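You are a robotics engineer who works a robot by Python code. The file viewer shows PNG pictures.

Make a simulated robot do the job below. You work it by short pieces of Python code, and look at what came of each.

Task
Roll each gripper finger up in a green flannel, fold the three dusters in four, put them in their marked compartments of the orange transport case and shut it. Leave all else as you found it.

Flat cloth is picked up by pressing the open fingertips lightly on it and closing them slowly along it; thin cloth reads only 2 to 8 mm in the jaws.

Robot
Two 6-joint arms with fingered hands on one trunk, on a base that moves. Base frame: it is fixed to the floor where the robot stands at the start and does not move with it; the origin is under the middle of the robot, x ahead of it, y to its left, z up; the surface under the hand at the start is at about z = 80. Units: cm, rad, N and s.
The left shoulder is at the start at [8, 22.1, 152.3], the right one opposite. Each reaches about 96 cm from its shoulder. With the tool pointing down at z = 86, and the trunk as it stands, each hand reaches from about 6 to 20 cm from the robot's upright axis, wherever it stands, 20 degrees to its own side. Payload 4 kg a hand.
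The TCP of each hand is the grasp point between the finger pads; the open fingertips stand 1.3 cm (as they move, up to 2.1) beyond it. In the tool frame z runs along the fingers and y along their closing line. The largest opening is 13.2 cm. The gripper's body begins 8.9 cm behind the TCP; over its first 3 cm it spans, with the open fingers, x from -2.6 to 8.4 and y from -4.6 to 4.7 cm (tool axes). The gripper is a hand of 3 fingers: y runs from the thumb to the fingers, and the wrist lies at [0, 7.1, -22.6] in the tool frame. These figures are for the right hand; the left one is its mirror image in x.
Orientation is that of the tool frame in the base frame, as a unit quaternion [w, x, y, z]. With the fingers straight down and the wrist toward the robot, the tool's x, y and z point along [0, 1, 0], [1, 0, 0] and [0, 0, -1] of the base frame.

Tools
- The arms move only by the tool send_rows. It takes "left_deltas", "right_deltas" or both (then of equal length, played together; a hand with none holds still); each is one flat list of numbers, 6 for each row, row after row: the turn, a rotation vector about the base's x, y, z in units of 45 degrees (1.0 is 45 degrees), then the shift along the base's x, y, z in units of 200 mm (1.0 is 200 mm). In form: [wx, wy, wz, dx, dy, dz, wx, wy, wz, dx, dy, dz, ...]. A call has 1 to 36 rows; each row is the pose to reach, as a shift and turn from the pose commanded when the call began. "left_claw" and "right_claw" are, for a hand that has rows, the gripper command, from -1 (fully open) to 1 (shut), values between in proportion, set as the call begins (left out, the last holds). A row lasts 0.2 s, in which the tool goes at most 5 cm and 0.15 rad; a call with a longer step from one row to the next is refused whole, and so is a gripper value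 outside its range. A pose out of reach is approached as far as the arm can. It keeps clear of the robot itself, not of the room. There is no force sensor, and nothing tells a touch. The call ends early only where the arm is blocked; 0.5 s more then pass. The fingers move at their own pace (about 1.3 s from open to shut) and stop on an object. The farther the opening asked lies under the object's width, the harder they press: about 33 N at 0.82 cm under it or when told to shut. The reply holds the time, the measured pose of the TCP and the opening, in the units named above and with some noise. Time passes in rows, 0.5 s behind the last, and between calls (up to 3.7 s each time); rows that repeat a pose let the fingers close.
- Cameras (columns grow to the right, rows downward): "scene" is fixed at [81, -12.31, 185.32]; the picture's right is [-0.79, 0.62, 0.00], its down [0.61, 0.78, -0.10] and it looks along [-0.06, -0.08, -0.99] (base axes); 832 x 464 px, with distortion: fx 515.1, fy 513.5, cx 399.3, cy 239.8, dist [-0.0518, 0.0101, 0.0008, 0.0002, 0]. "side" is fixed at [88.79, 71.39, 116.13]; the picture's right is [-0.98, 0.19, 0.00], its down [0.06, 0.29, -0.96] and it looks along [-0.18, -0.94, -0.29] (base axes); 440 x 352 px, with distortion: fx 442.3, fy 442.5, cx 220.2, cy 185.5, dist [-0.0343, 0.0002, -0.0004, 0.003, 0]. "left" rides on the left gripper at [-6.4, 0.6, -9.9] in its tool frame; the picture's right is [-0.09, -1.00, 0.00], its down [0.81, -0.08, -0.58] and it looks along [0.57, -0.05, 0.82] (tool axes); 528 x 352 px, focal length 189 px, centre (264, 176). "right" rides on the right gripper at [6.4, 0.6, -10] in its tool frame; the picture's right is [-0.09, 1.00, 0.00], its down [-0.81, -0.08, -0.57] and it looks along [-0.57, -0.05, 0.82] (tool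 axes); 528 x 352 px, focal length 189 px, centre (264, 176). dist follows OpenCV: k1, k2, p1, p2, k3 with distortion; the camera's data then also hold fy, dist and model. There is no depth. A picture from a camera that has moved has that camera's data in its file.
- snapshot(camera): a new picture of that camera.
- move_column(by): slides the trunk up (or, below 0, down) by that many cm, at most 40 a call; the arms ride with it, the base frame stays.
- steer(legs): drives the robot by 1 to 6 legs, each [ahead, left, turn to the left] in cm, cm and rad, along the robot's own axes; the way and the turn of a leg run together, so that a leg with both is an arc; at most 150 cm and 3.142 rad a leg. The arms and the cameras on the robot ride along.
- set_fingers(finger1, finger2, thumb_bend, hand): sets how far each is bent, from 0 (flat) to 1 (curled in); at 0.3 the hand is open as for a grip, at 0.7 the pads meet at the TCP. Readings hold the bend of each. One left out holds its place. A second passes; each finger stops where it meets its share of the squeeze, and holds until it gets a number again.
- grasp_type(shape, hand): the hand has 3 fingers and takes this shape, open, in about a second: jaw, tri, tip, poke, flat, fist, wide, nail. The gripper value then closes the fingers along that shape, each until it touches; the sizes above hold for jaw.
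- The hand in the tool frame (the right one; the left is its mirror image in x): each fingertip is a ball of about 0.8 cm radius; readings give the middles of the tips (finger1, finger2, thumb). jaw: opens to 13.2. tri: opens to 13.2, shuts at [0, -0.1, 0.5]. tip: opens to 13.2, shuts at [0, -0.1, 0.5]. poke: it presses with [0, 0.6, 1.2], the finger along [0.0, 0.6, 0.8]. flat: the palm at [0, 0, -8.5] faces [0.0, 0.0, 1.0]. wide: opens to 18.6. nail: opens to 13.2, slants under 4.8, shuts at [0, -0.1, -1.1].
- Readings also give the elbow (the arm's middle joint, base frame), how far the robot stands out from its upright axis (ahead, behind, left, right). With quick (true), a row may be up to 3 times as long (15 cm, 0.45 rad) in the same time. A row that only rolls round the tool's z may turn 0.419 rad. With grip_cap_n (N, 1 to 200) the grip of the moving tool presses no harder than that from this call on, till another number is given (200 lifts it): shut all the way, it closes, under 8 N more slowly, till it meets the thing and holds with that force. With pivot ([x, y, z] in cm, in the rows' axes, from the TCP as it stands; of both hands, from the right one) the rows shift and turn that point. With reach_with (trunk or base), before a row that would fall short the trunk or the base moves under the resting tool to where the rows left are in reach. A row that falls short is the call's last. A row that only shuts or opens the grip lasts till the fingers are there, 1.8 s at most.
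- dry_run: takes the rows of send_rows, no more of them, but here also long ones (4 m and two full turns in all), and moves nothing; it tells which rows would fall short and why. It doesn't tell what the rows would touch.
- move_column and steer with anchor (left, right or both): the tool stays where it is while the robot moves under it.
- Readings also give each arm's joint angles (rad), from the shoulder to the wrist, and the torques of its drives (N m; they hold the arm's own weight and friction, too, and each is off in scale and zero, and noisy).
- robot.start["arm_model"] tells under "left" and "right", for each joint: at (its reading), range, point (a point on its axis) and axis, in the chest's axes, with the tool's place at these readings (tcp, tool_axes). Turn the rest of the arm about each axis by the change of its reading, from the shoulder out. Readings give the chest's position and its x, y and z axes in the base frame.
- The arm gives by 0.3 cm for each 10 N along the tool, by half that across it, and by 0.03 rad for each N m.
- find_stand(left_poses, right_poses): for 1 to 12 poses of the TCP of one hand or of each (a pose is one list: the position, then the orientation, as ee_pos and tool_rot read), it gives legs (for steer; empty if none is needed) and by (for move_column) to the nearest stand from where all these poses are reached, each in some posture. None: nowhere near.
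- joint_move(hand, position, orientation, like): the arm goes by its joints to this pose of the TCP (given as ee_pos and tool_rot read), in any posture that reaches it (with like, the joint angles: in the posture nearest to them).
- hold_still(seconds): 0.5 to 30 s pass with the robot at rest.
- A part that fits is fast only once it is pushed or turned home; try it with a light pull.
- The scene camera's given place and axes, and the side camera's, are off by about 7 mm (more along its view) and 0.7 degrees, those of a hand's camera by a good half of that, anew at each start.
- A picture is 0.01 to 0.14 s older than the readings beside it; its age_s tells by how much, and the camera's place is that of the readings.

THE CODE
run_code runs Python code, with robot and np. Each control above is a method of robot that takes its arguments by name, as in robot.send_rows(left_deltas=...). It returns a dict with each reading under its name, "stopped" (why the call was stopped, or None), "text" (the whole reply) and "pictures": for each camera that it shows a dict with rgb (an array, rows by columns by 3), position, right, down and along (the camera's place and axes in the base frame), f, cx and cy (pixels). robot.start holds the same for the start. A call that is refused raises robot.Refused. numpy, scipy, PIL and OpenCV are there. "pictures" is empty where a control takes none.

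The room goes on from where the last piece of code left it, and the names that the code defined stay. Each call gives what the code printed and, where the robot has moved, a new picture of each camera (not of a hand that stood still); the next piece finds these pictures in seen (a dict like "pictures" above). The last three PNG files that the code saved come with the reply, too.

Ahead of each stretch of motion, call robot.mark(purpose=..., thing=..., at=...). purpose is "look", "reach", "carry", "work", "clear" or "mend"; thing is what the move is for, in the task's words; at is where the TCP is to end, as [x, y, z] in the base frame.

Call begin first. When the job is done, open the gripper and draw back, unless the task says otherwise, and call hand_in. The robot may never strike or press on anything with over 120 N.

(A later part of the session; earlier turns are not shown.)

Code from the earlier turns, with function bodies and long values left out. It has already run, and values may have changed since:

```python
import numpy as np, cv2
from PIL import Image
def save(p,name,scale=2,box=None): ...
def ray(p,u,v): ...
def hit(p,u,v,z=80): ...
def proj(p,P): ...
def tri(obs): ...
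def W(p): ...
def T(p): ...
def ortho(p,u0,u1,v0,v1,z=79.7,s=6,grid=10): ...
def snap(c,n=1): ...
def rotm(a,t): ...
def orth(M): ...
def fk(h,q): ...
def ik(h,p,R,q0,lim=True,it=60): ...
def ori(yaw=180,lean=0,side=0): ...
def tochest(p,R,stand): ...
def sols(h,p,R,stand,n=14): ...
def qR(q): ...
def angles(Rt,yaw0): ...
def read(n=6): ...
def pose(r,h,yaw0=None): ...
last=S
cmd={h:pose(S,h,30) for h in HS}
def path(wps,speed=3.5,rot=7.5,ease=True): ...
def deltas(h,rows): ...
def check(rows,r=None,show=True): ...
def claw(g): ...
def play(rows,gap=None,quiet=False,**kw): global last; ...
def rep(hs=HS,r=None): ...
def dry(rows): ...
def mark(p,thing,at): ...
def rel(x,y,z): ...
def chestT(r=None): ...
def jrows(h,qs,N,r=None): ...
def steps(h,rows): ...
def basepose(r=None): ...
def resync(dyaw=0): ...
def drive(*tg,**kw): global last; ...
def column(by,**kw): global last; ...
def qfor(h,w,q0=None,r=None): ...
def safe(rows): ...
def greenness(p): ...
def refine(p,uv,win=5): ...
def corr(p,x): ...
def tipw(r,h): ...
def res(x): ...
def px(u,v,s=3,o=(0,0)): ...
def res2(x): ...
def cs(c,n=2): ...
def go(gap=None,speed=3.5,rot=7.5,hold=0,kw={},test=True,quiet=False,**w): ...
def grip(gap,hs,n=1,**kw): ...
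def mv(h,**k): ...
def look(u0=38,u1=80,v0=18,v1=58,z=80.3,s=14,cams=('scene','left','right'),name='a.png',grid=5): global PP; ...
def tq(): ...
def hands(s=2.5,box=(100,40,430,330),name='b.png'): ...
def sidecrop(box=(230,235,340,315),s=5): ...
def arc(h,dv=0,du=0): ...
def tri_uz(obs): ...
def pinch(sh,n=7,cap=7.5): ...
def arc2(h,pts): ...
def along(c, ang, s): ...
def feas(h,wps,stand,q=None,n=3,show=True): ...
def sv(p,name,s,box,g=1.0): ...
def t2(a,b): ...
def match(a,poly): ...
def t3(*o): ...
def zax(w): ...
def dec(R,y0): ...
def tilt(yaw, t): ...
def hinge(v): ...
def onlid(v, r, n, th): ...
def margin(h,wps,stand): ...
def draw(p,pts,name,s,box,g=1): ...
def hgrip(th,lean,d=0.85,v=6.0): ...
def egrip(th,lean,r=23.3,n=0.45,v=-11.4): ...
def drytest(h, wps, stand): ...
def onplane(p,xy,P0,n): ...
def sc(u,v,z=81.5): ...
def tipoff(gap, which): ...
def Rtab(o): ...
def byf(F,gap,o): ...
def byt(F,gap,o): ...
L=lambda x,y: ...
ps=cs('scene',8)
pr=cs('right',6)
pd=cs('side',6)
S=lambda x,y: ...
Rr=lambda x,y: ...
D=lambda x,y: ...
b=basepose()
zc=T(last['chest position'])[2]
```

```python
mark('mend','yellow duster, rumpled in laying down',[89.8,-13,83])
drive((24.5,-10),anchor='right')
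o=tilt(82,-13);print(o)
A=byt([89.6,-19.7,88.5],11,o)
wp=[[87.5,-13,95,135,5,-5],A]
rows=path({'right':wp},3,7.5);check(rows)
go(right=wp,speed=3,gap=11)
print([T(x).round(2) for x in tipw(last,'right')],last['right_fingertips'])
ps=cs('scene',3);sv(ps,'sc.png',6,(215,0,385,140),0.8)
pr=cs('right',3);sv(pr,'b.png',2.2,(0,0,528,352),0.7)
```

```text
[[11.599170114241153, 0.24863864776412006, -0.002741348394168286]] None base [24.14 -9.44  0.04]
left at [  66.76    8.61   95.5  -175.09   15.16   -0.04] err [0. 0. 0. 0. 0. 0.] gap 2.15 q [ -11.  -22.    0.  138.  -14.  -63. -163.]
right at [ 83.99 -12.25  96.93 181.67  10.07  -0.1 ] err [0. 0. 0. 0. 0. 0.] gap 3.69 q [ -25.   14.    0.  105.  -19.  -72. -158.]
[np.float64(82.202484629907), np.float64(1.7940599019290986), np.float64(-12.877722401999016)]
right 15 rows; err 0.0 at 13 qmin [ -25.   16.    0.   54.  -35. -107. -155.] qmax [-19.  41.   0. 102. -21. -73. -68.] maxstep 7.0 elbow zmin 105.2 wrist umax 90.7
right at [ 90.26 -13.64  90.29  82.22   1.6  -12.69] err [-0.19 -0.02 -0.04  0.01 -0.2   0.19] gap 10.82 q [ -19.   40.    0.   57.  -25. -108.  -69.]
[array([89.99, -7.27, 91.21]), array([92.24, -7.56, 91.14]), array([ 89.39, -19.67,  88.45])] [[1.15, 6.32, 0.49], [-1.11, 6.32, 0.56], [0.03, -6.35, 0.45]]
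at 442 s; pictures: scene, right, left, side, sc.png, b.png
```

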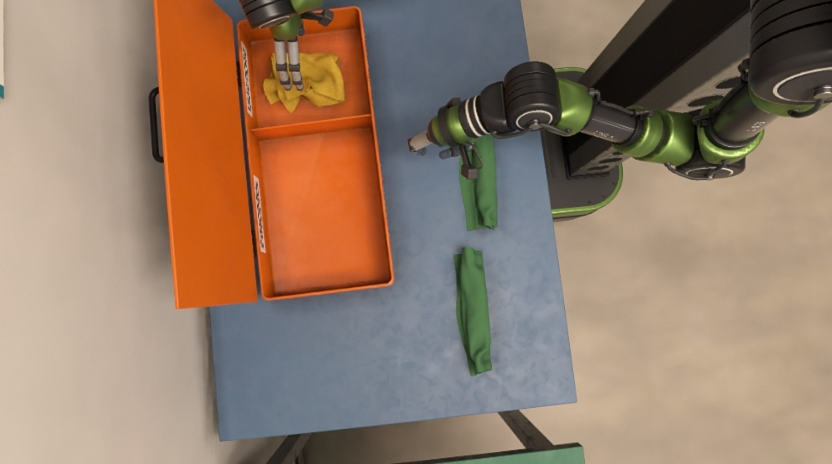

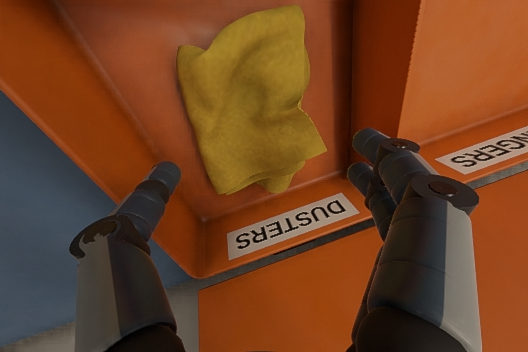

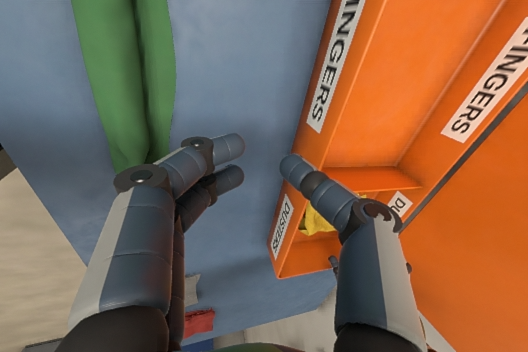

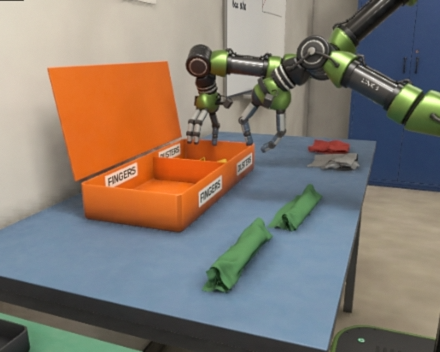

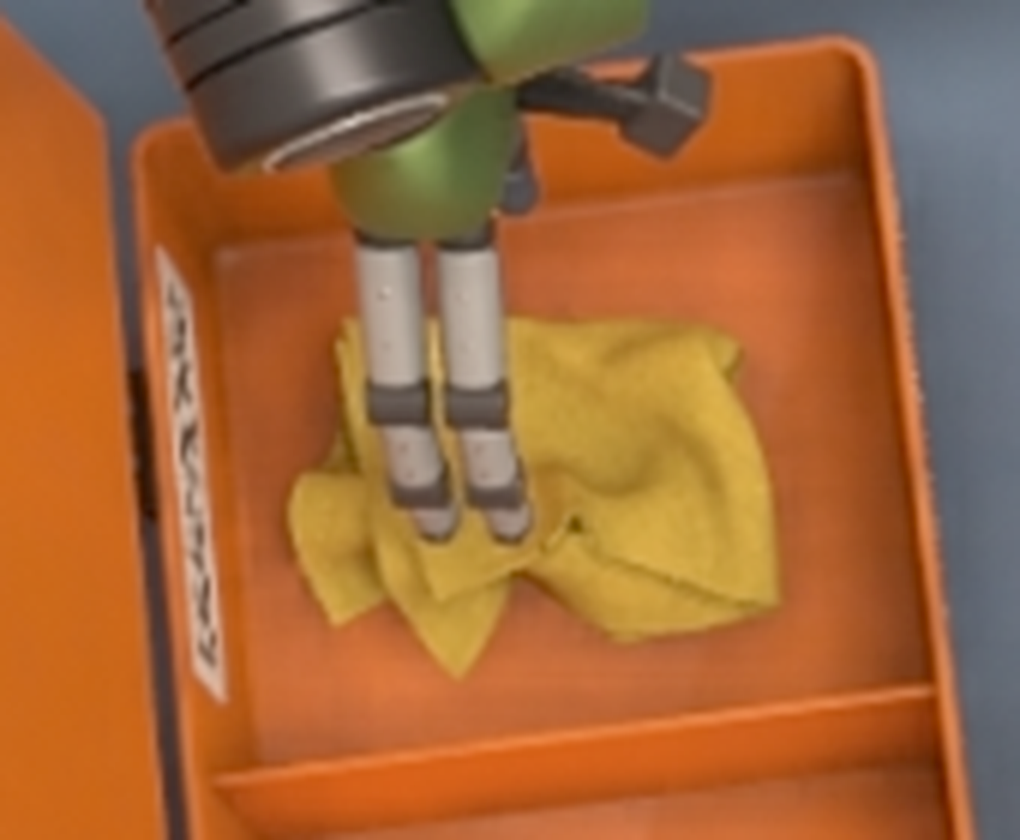

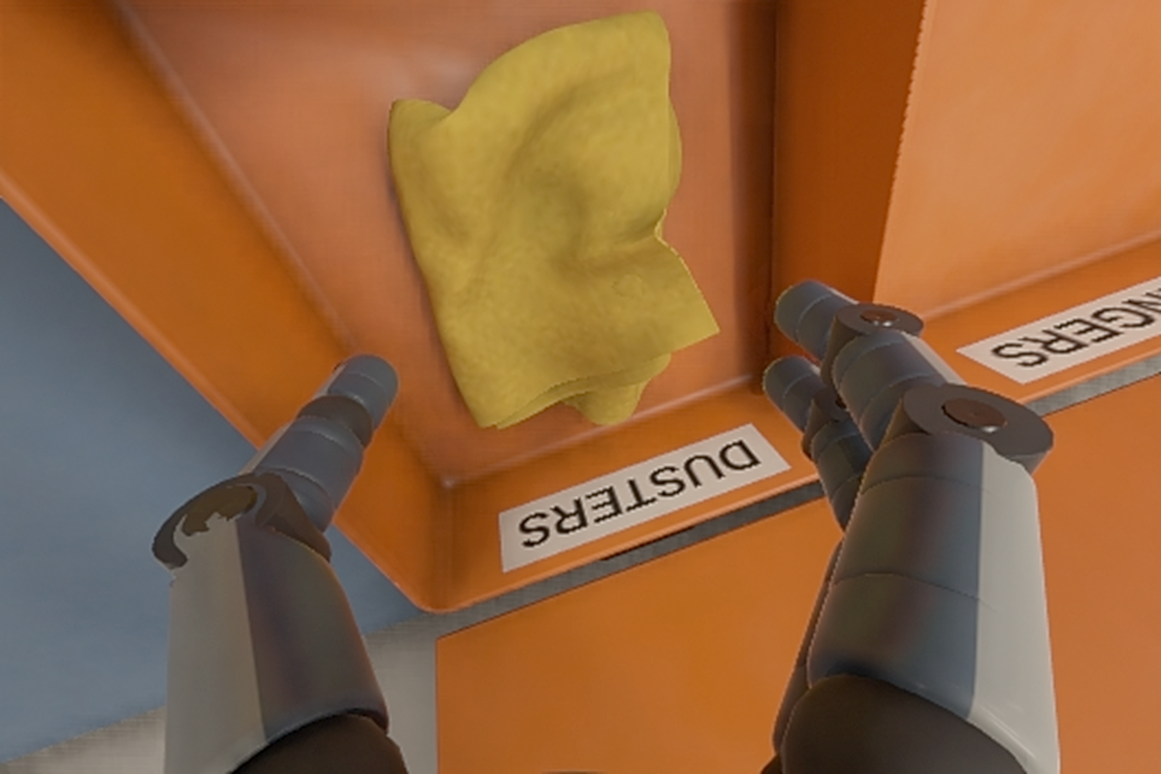

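```python
Rr=lambda x,y:px(x,y,2.2,(0,0))
for x,y in [(0,183),(130,320),(255,450),(415,603)]:print('rim',T(hit(pr,*Rr(x,y),88.7)).round(2))
for x,y in [(130,20),(300,285),(440,480)]:print('floor',T(hit(pr,*Rr(x,y),80.5)).round(2))
for x,y in [(390,110),(405,220),(440,330),(480,425)]:print('spine',T(hit(pr,*Rr(x,y),81.8)).round(2))
P0=pose(last,'right')[:3];R_=ori(*pose(last,'right')[3:])
for nm,(x,y) in [('tk centre',(212,515)),('tk outer',(153,545)),('fk',(972,413))]:
    X=onplane(pr,Rr(x,y),P0+R_@np.array([1.0 if nm!='fk' else 2.2,0,0]),R_[:,0]);print(nm,X.round(2),(R_.T@(X-P0)).round(2))
```

```text
rim [ 82.55 -23.55  88.7 ]
rim [ 85.65 -23.61  88.7 ]
rim [ 90.19 -23.67  88.7 ]
rim [100.26 -23.35  88.7 ]
floor [ 79.02 -23.32  80.5 ]
floor [ 87.83 -23.52  80.5 ]
floor [101.07 -23.02  80.5 ]
spine [ 82.92 -16.82  81.8 ]
spine [ 86.36 -17.95  81.8 ]
spine [ 91.15 -18.62  81.8 ]
spine [ 97.03 -18.94  81.8 ]
tk centre [ 88.24 -20.98  93.8 ] [ 1.   -6.59 -5.09]
tk outer [ 88.14 -21.71  94.23] [ 1.   -7.22 -5.67]
fk [88.8  -8.35 96.57] [ 2.2   6.29 -5.  ]
at 442 s; pictures: none, as the robot has not moved
```

```python
o=tilt(82,-13)
wp=[byt([89.7,-19.8,82.6],10.8,o),byt([89.7,-19.6,81.6],10.8,o),byt([90.0,-17.3,81.55],10.8,o)]
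go(right=wp,speed=[2.2,1.2,1.0]);tq()
print([T(x).round(2) for x in tipw(last,'right')])
pr=cs('right',3);sv(pr,'b.png',2.2,(0,0,528,352),0.7)
ps=cs('scene',3);sv(ps,'sc.png',6,(215,0,385,140),0.8)
```

```text
right at [ 90.78 -11.33  83.3   82.22   1.62 -12.57] err [-0.06 -0.02 -0.06  0.01 -0.17  0.3 ] gap 10.86 q [-21.  46.   0.  34. -24. -94. -60.]
tq [ 0.78  0.87 -0.32 12.16  0.01  0.94  0.26] [-1.76 23.13 -0.39  3.79 -0.08 -0.07  0.15]
tips [-1.18  1.87  0.55  1.24  1.93  0.58 -0.01 -2.02  0.39] [ 1.15  6.32  0.49 -1.11  6.32  0.56  0.03 -6.35  0.45]
[array([90.51, -4.96, 84.21]), array([92.75, -5.26, 84.14]), array([ 89.91, -17.37,  81.47])]
at 444 s; pictures: scene, right, side, b.png, sc.png
```

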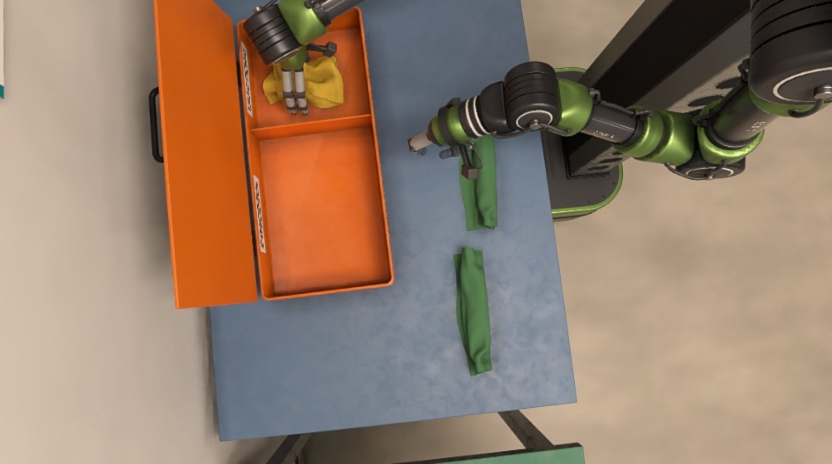

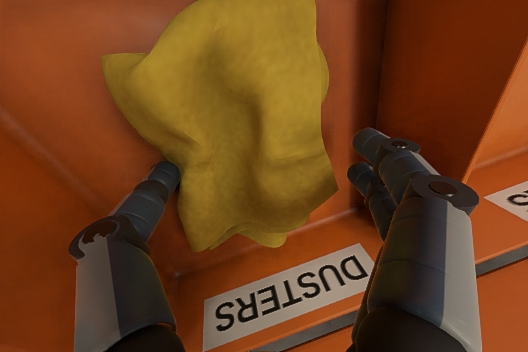

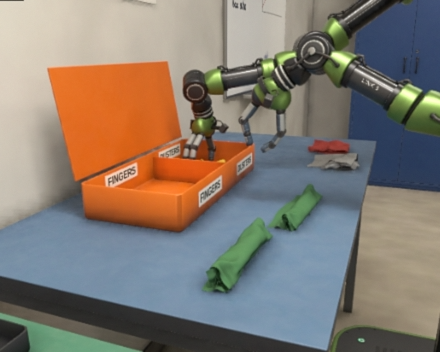

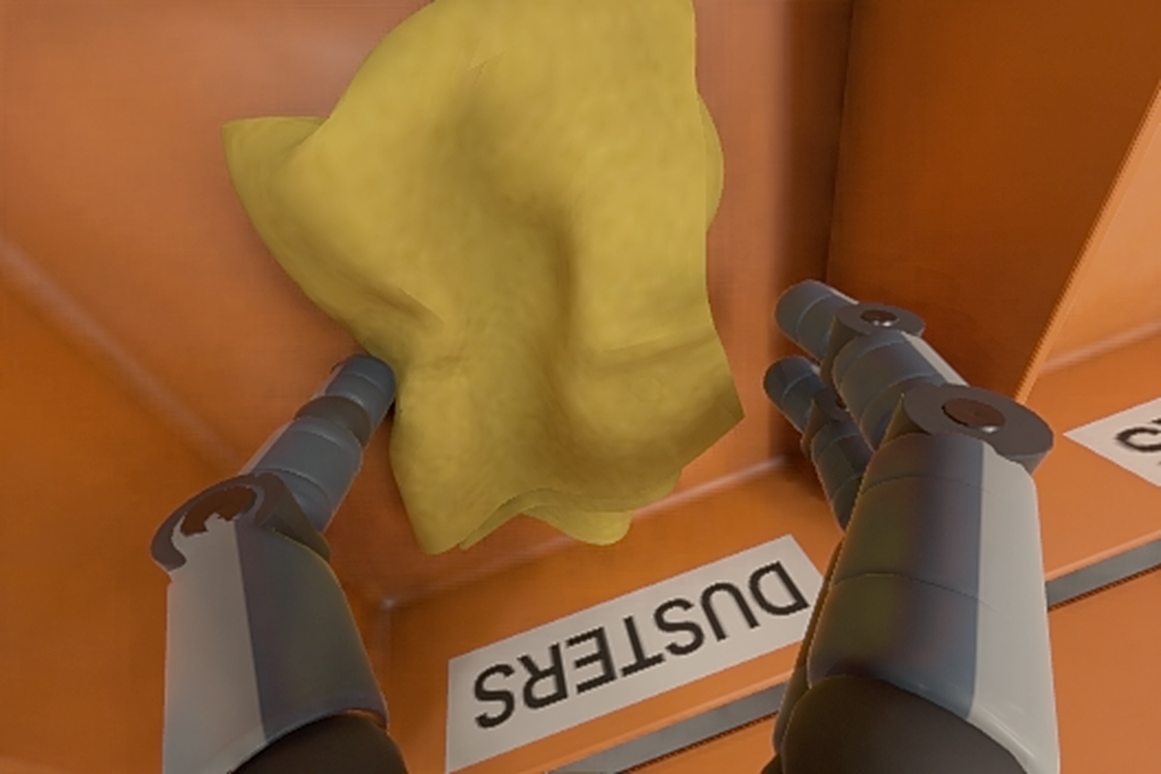

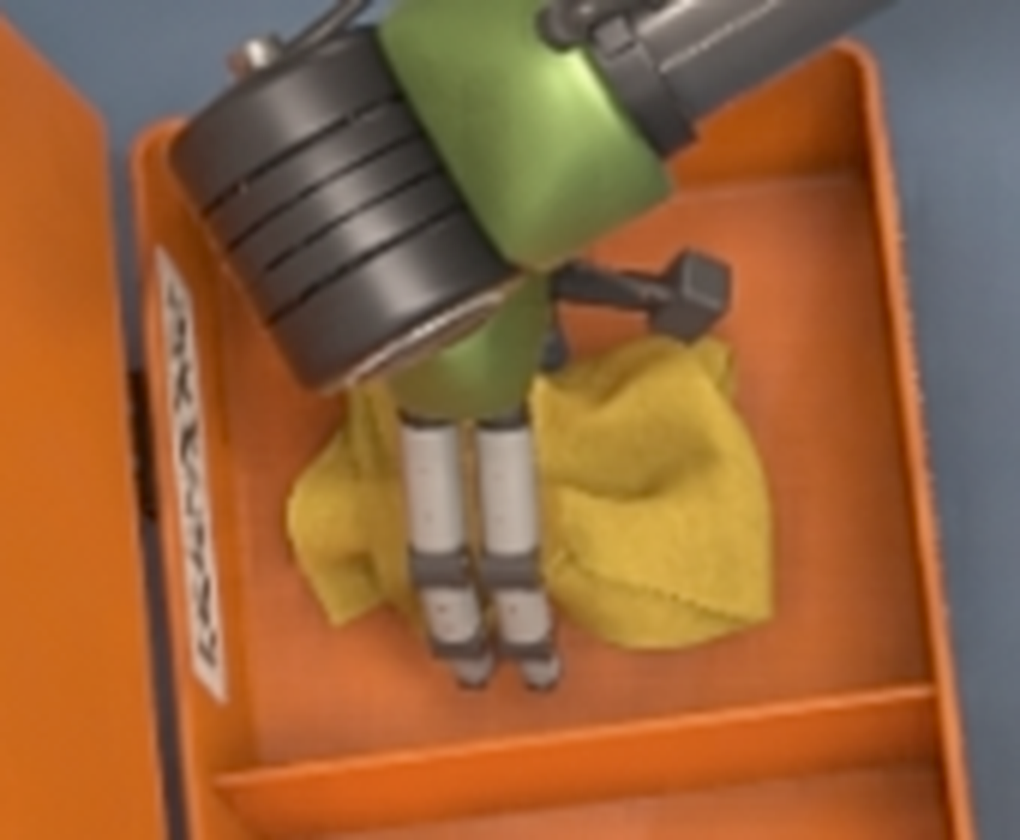

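```python
go(right=[byt([89.9,-17.9,84],10.8,tilt(82,-13)),byt([89.9,-17.9,86.5],10.8,tilt(82,-13))],speed=2.6,quiet=True)
o=tilt(84,-8)
w=byt([89.7,-18.3,86.6],2.6,o)
go(right=[mv('right',v=-13,z=88),w],speed=1.3,gap=2.6,quiet=False)
print([T(x).round(2) for x in tipw(last,'right')],last['right_fingertips'])
pr=cs('right',3);sv(pr,'b.png',2.2,(0,0,528,352),0.7)
P0=pose(last,'right')[:3];R_=ori(*pose(last,'right')[3:])
Image.fromarray(ortho(pr,76,103,-25,1,81.8,22,2)).save('a.png')
```

```text
right at [ 89.88 -16.15  87.25  83.95   0.71  -8.06] err [-0.04  0.04 -0.05 -0.1  -0.12 -0.1 ] gap 3.09 q [ -19.   39.    0.   53.  -30. -105.  -70.]
[array([ 88.96, -13.7 ,  87.08]), array([ 91.32, -13.96,  87.01]), array([ 89.67, -18.24,  86.57])] [[1.17, 2.29, 0.5], [-1.2, 2.28, 0.56], [-0.02, -2.17, 0.38]]
at 448 s; pictures: scene, right, side, b.png, a.png
```

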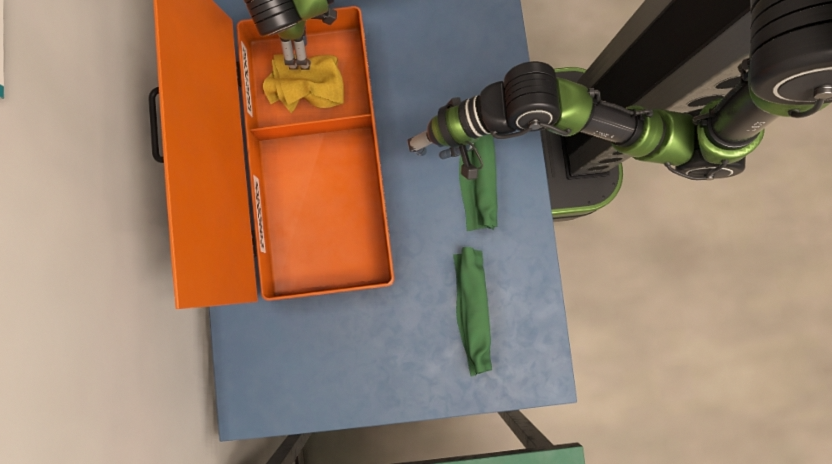

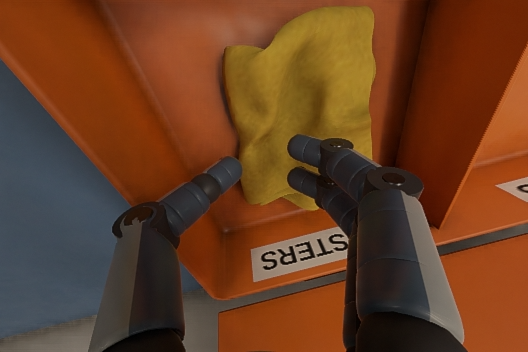

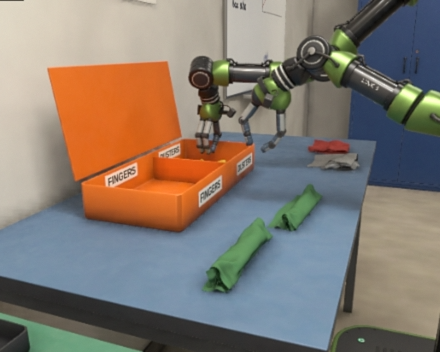

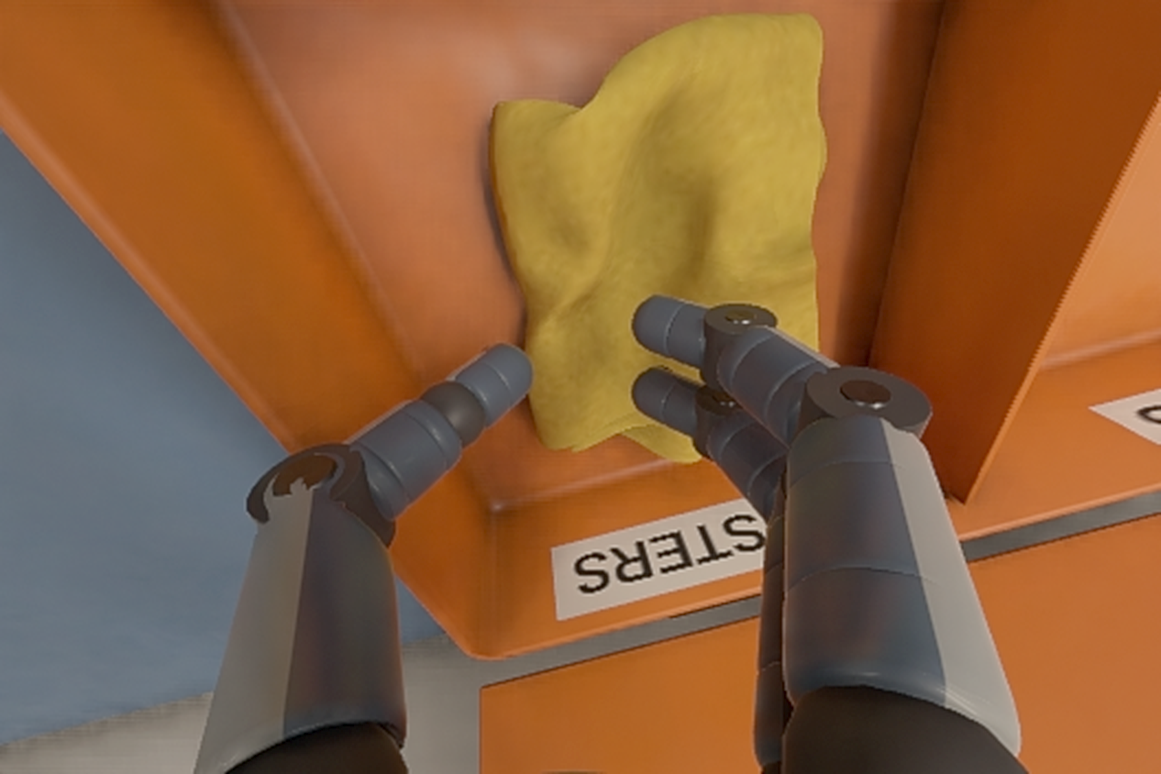

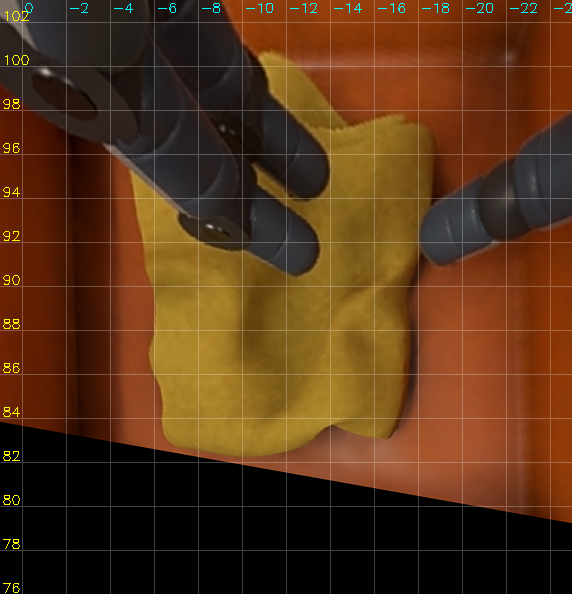

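```python
for nm,(x,y) in [('tk centre',(308,468)),('tk outer',(247,500))]:
    X=onplane(pr,Rr(x,y),P0+R_@np.array([1.0,0,0]),R_[:,0]);print(nm,X.round(2),(R_.T@(X-P0)).round(2))
o=tilt(83,-8)
go(right=[byt([89.7,-18.55,84],2.6,tilt(83,-5)),byt([89.7,-18.45,82.2],2.6,o),byt([89.7,-18.3,81.5],2.6,o)],speed=[1.6,1.2,0.7],hold=1);tq()
print([T(x).round(2) for x in tipw(last,'right')])
pr=cs('right',3);sv(pr,'b.png',2.2,(0,0,528,352),0.7)
```

```text
tk centre [ 88.26 -21.94  90.55] [ 1.   -5.41 -4.1 ]
tk outer [ 88.17 -22.81  91.2 ] [ 1.   -6.18 -4.86]
right at [ 89.75 -16.23  82.3   83.03   1.08  -7.76] err [-0.21 -0.04  0.1  -0.03  0.11  0.18] gap 2.48 q [-19.  41.   0.  41. -29. -96. -64.]
tq [ 0.28 -0.06 -0.23 11.65  0.03  0.99  0.18] [-1.19 20.69 -0.32  3.   -0.06 -0.13  0.12]
tips [-1.18  1.87  0.55  1.24  1.93  0.58 -0.01 -2.02  0.39] [ 1.28  2.14  0.63 -1.17  2.14  0.43 -0.02 -2.24  0.41]
[array([ 88.75, -13.89,  81.96]), array([ 91.18, -14.21,  82.17]), array([ 89.51, -18.38,  81.59])]
at 449 s; pictures: scene, right, side, b.png
```

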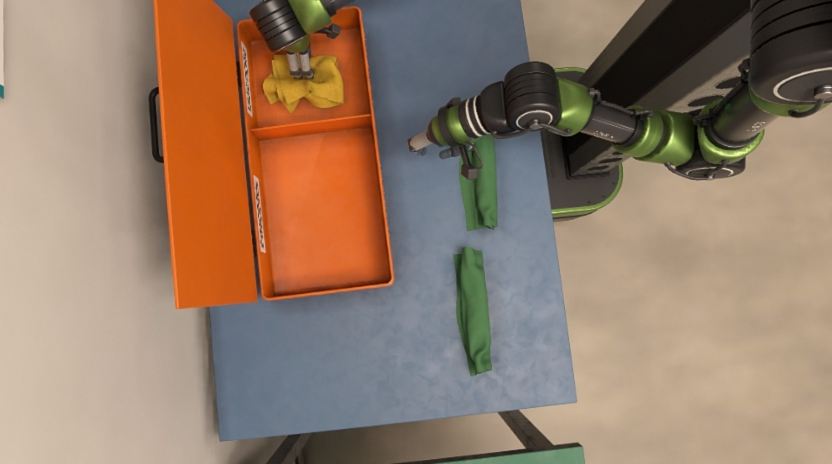

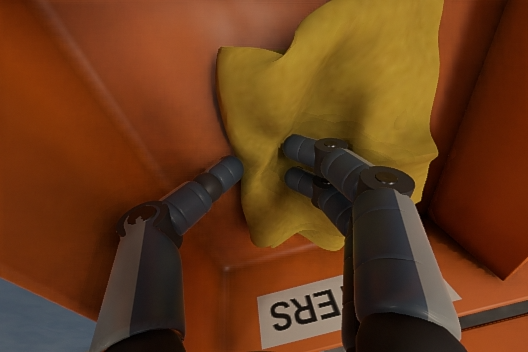

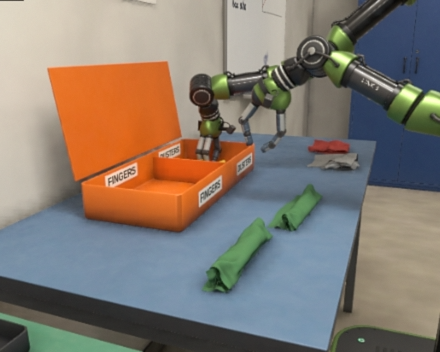

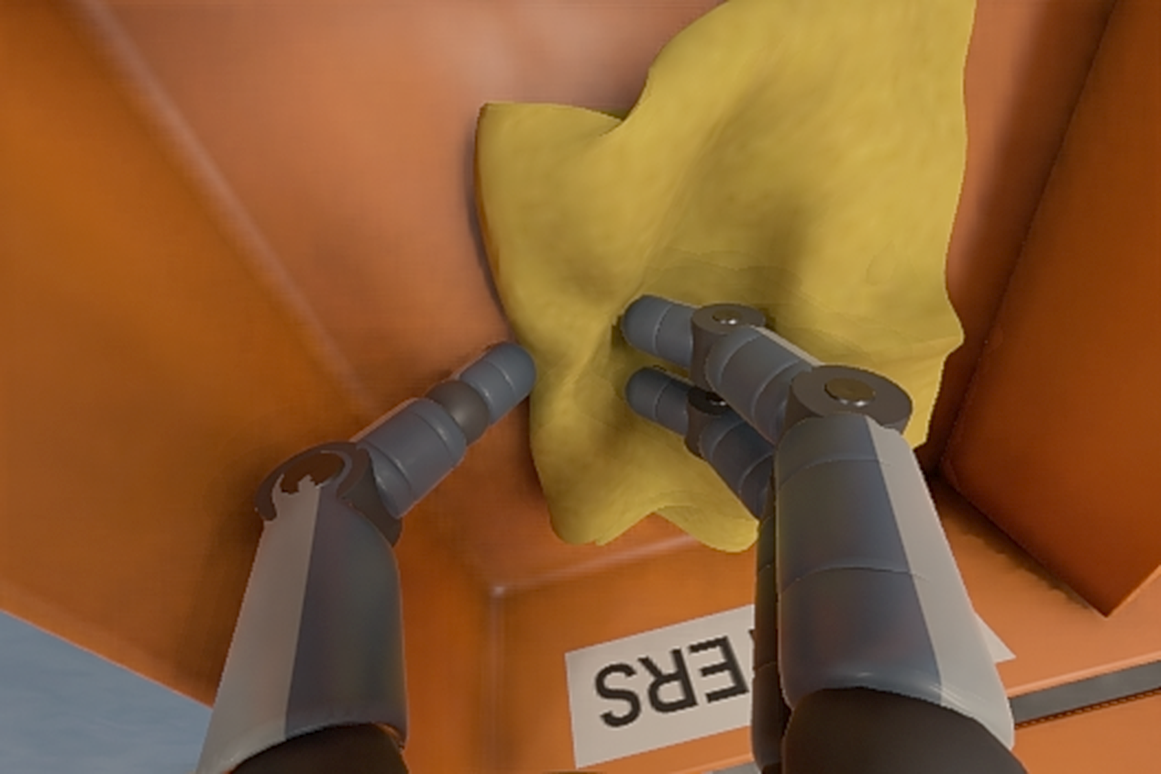

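```python
rows=[byt([89.7,-18.0,81.35],2.2,tilt(83,-10)),byt([89.8,-17.2,81.35],1.4,tilt(83,-12))]+[byt([89.9,-16.5,81.4],0.7,tilt(83,-14))]*3
play({'right':np.array(rows)},0,grip_cap_n=7.5);tq()
print([T(x).round(2) for x in tipw(last,'right')])
pr=cs('right',3);sv(pr,'b.png',2.2,(0,0,528,352),0.7)
```

```text
right at [ 89.82 -15.57  82.36  83.26   1.44 -13.41] err [-0.22 -0.17  0.27  0.06 -0.25  0.49] gap 0.0 q [-17.  39.   0.  45. -24. -95. -66.]
tq [ 0.42  0.51 -0.04 12.07  0.09  0.95  0.23] [-3.16 19.27 -0.37  2.74  0.8   0.58  0.26]
tips [-1.18  1.87  0.55  1.24  1.93  0.58 -0.01 -2.02  0.39] [ 1.23  0.38  0.55 -1.19  0.41  0.56 -0.02 -1.28  0.5 ]
[array([ 88.65, -14.92,  81.92]), array([ 91.06, -15.18,  81.91]), array([ 89.7 , -16.69,  81.58])]
at 451 s; pictures: scene, right, side, b.png
```

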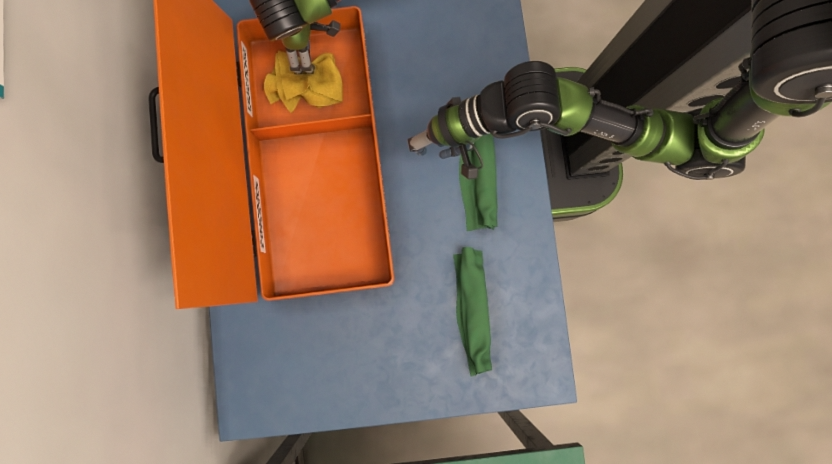

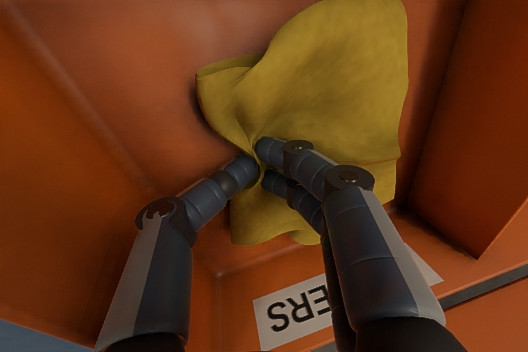

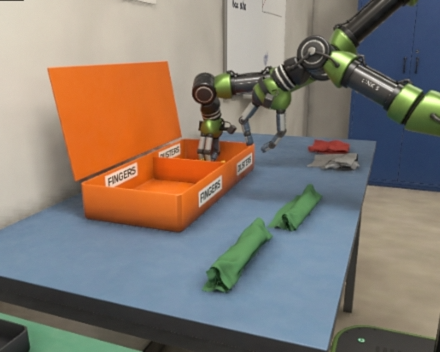

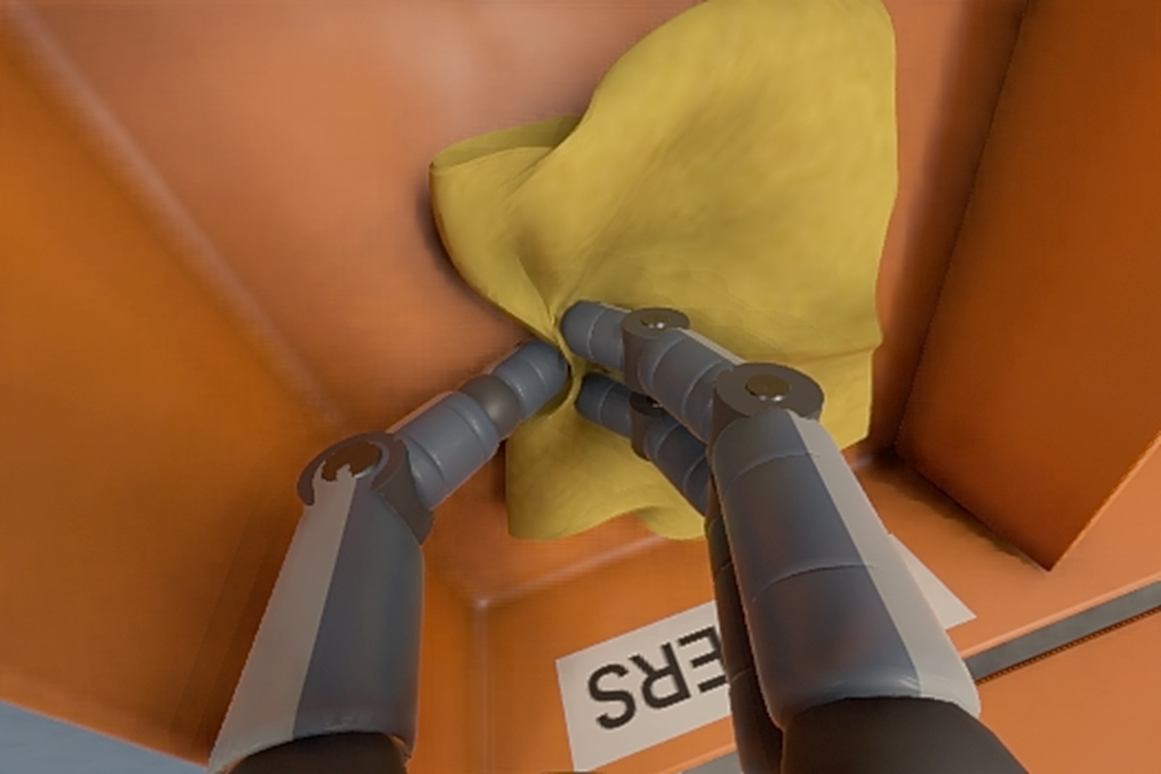

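```python
wp=[[90,-15,84.5]+list(tilt(84,-10)),[90,-13.5,90]+list(tilt(86,-4)),[89.5,-12.5,98,100,8,0]]
go(right=wp,speed=[1.2,2,2.5],kw={'grip_cap_n':15},hold=1);tq()
pr=cs('right',3);sv(pr,'b.png',2.2,(0,0,528,352),0.7)
ps=cs('scene',3);sv(ps,'sc.png',6,(215,0,385,140),0.8)
pd=cs('side',4); sv(pd,'sd.png',8,(150,80,270,185))
```

```text
right at [ 89.45 -12.51  98.04  99.98   8.17   0.16] err [-0.05 -0.01  0.04 -0.02  0.17  0.16] gap 0.0 q [ -27.   36.    0.   74.  -45. -110.  -87.]
tq [ 1.22  0.48 -0.1  12.46  0.05  1.06  0.35] [-1.59 20.48 -0.42  4.74 -0.64  0.09  0.09]
tips [-1.18  1.87  0.55  1.24  1.93  0.58 -0.01 -2.02  0.39] [ 1.23  0.33  0.48 -1.15  0.28  0.53  0.02 -1.    0.43]
at 456 s; pictures: scene, right, side, b.png, sc.png, sd.png
```

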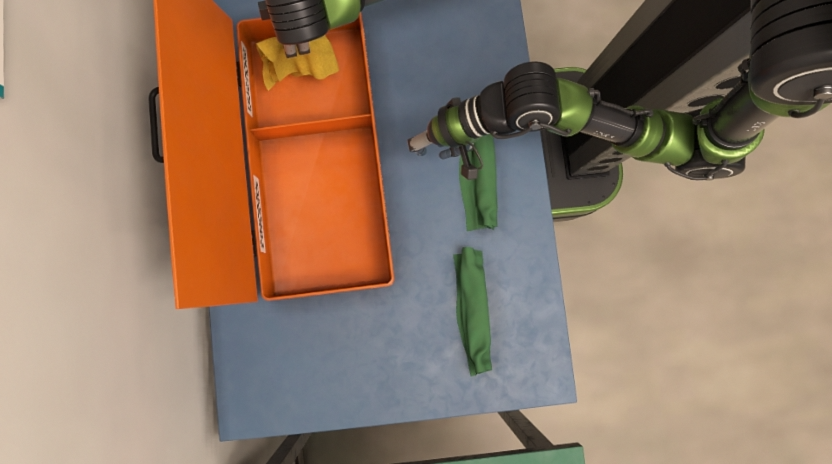

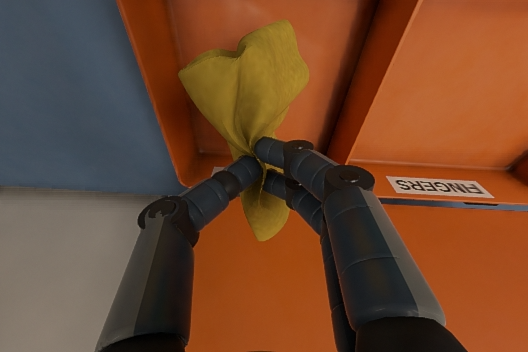

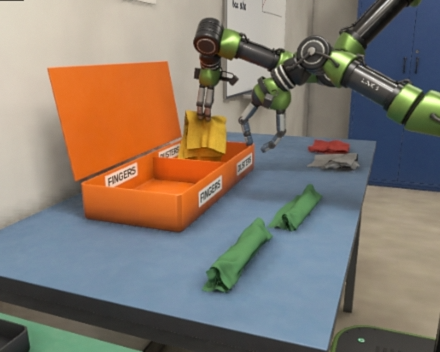

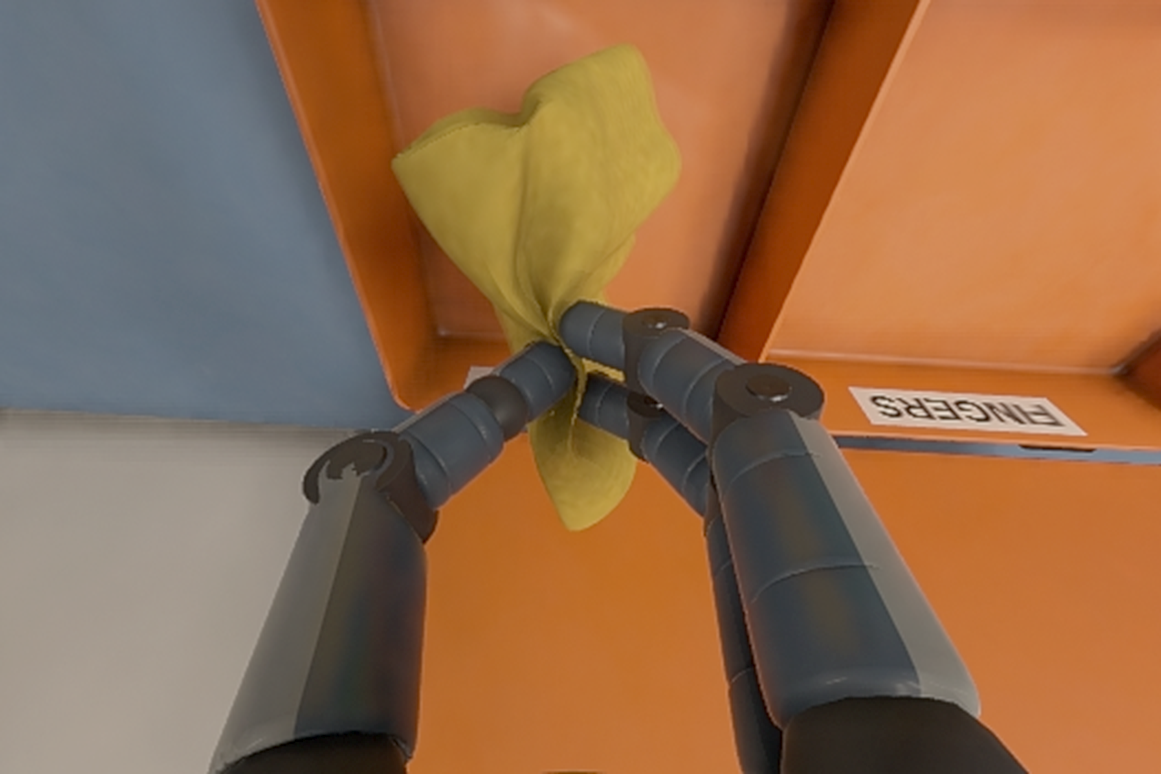

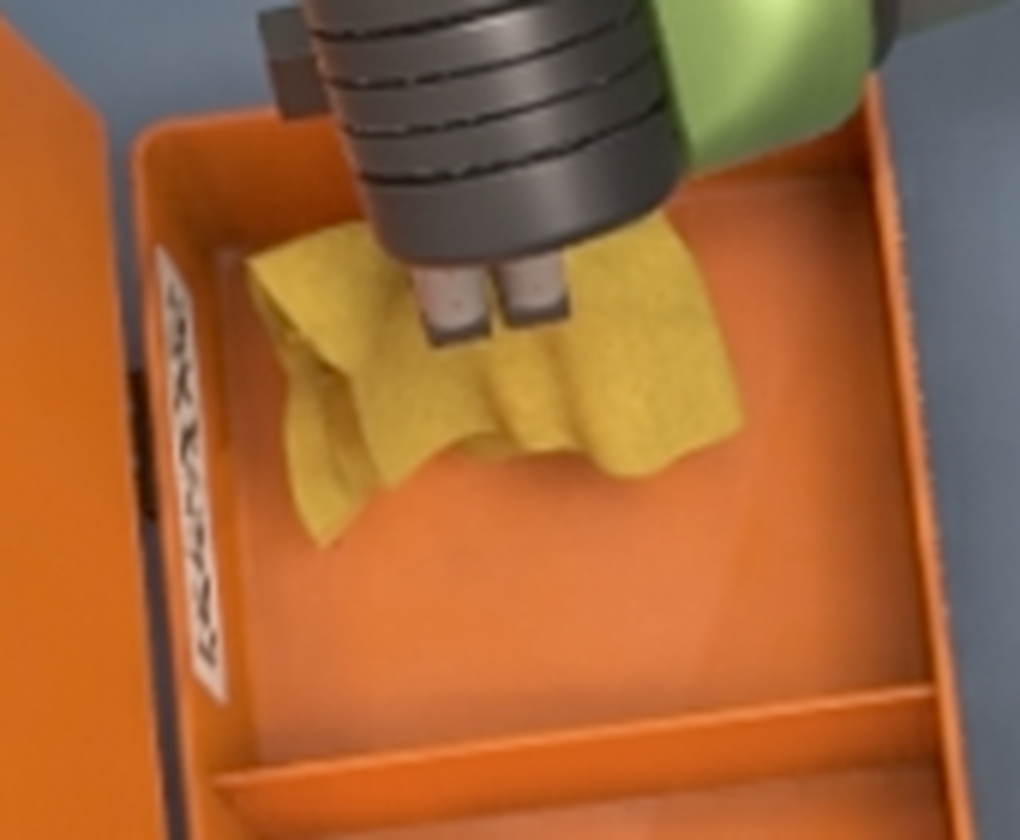

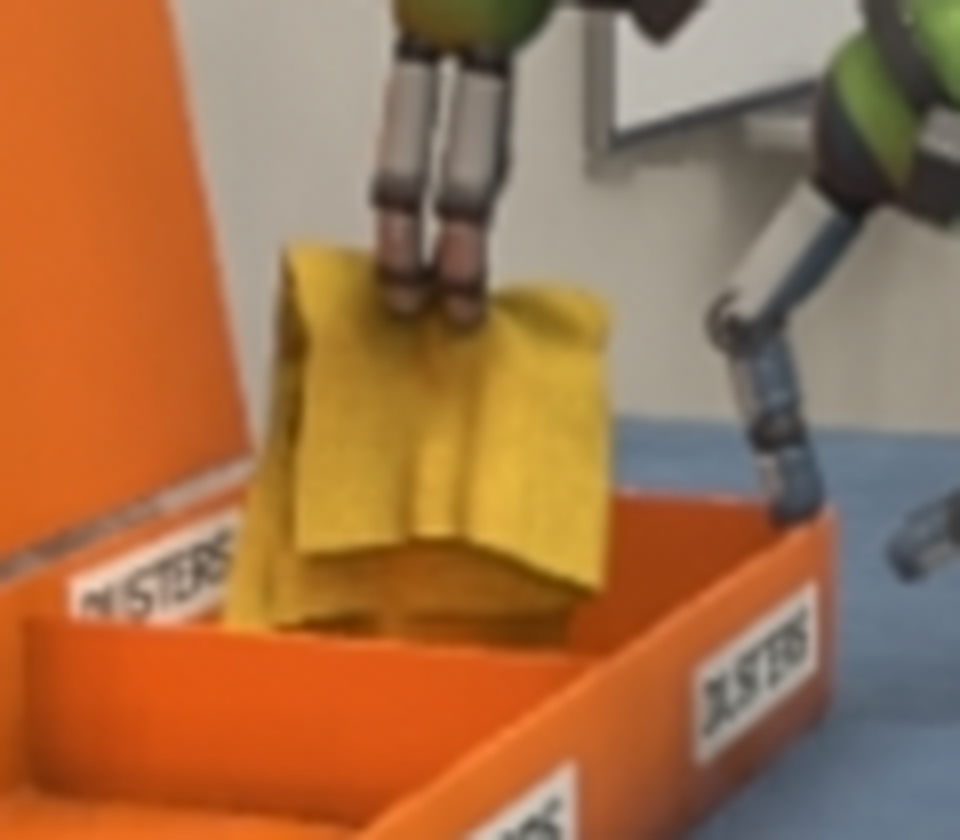

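```python
pd=cs('side',10); sv(pd,'sd.png',16,(170,100,240,168),0.8)
pl=cs('left',6); sv(pl,'a.png',6,(250,170,420,352),0.7)
ps=cs('scene',8);sv(ps,'sc.png',12,(248,25,345,100),1.0)
```

```text
at 464 s; pictures: sd.png, a.png, sc.png
```

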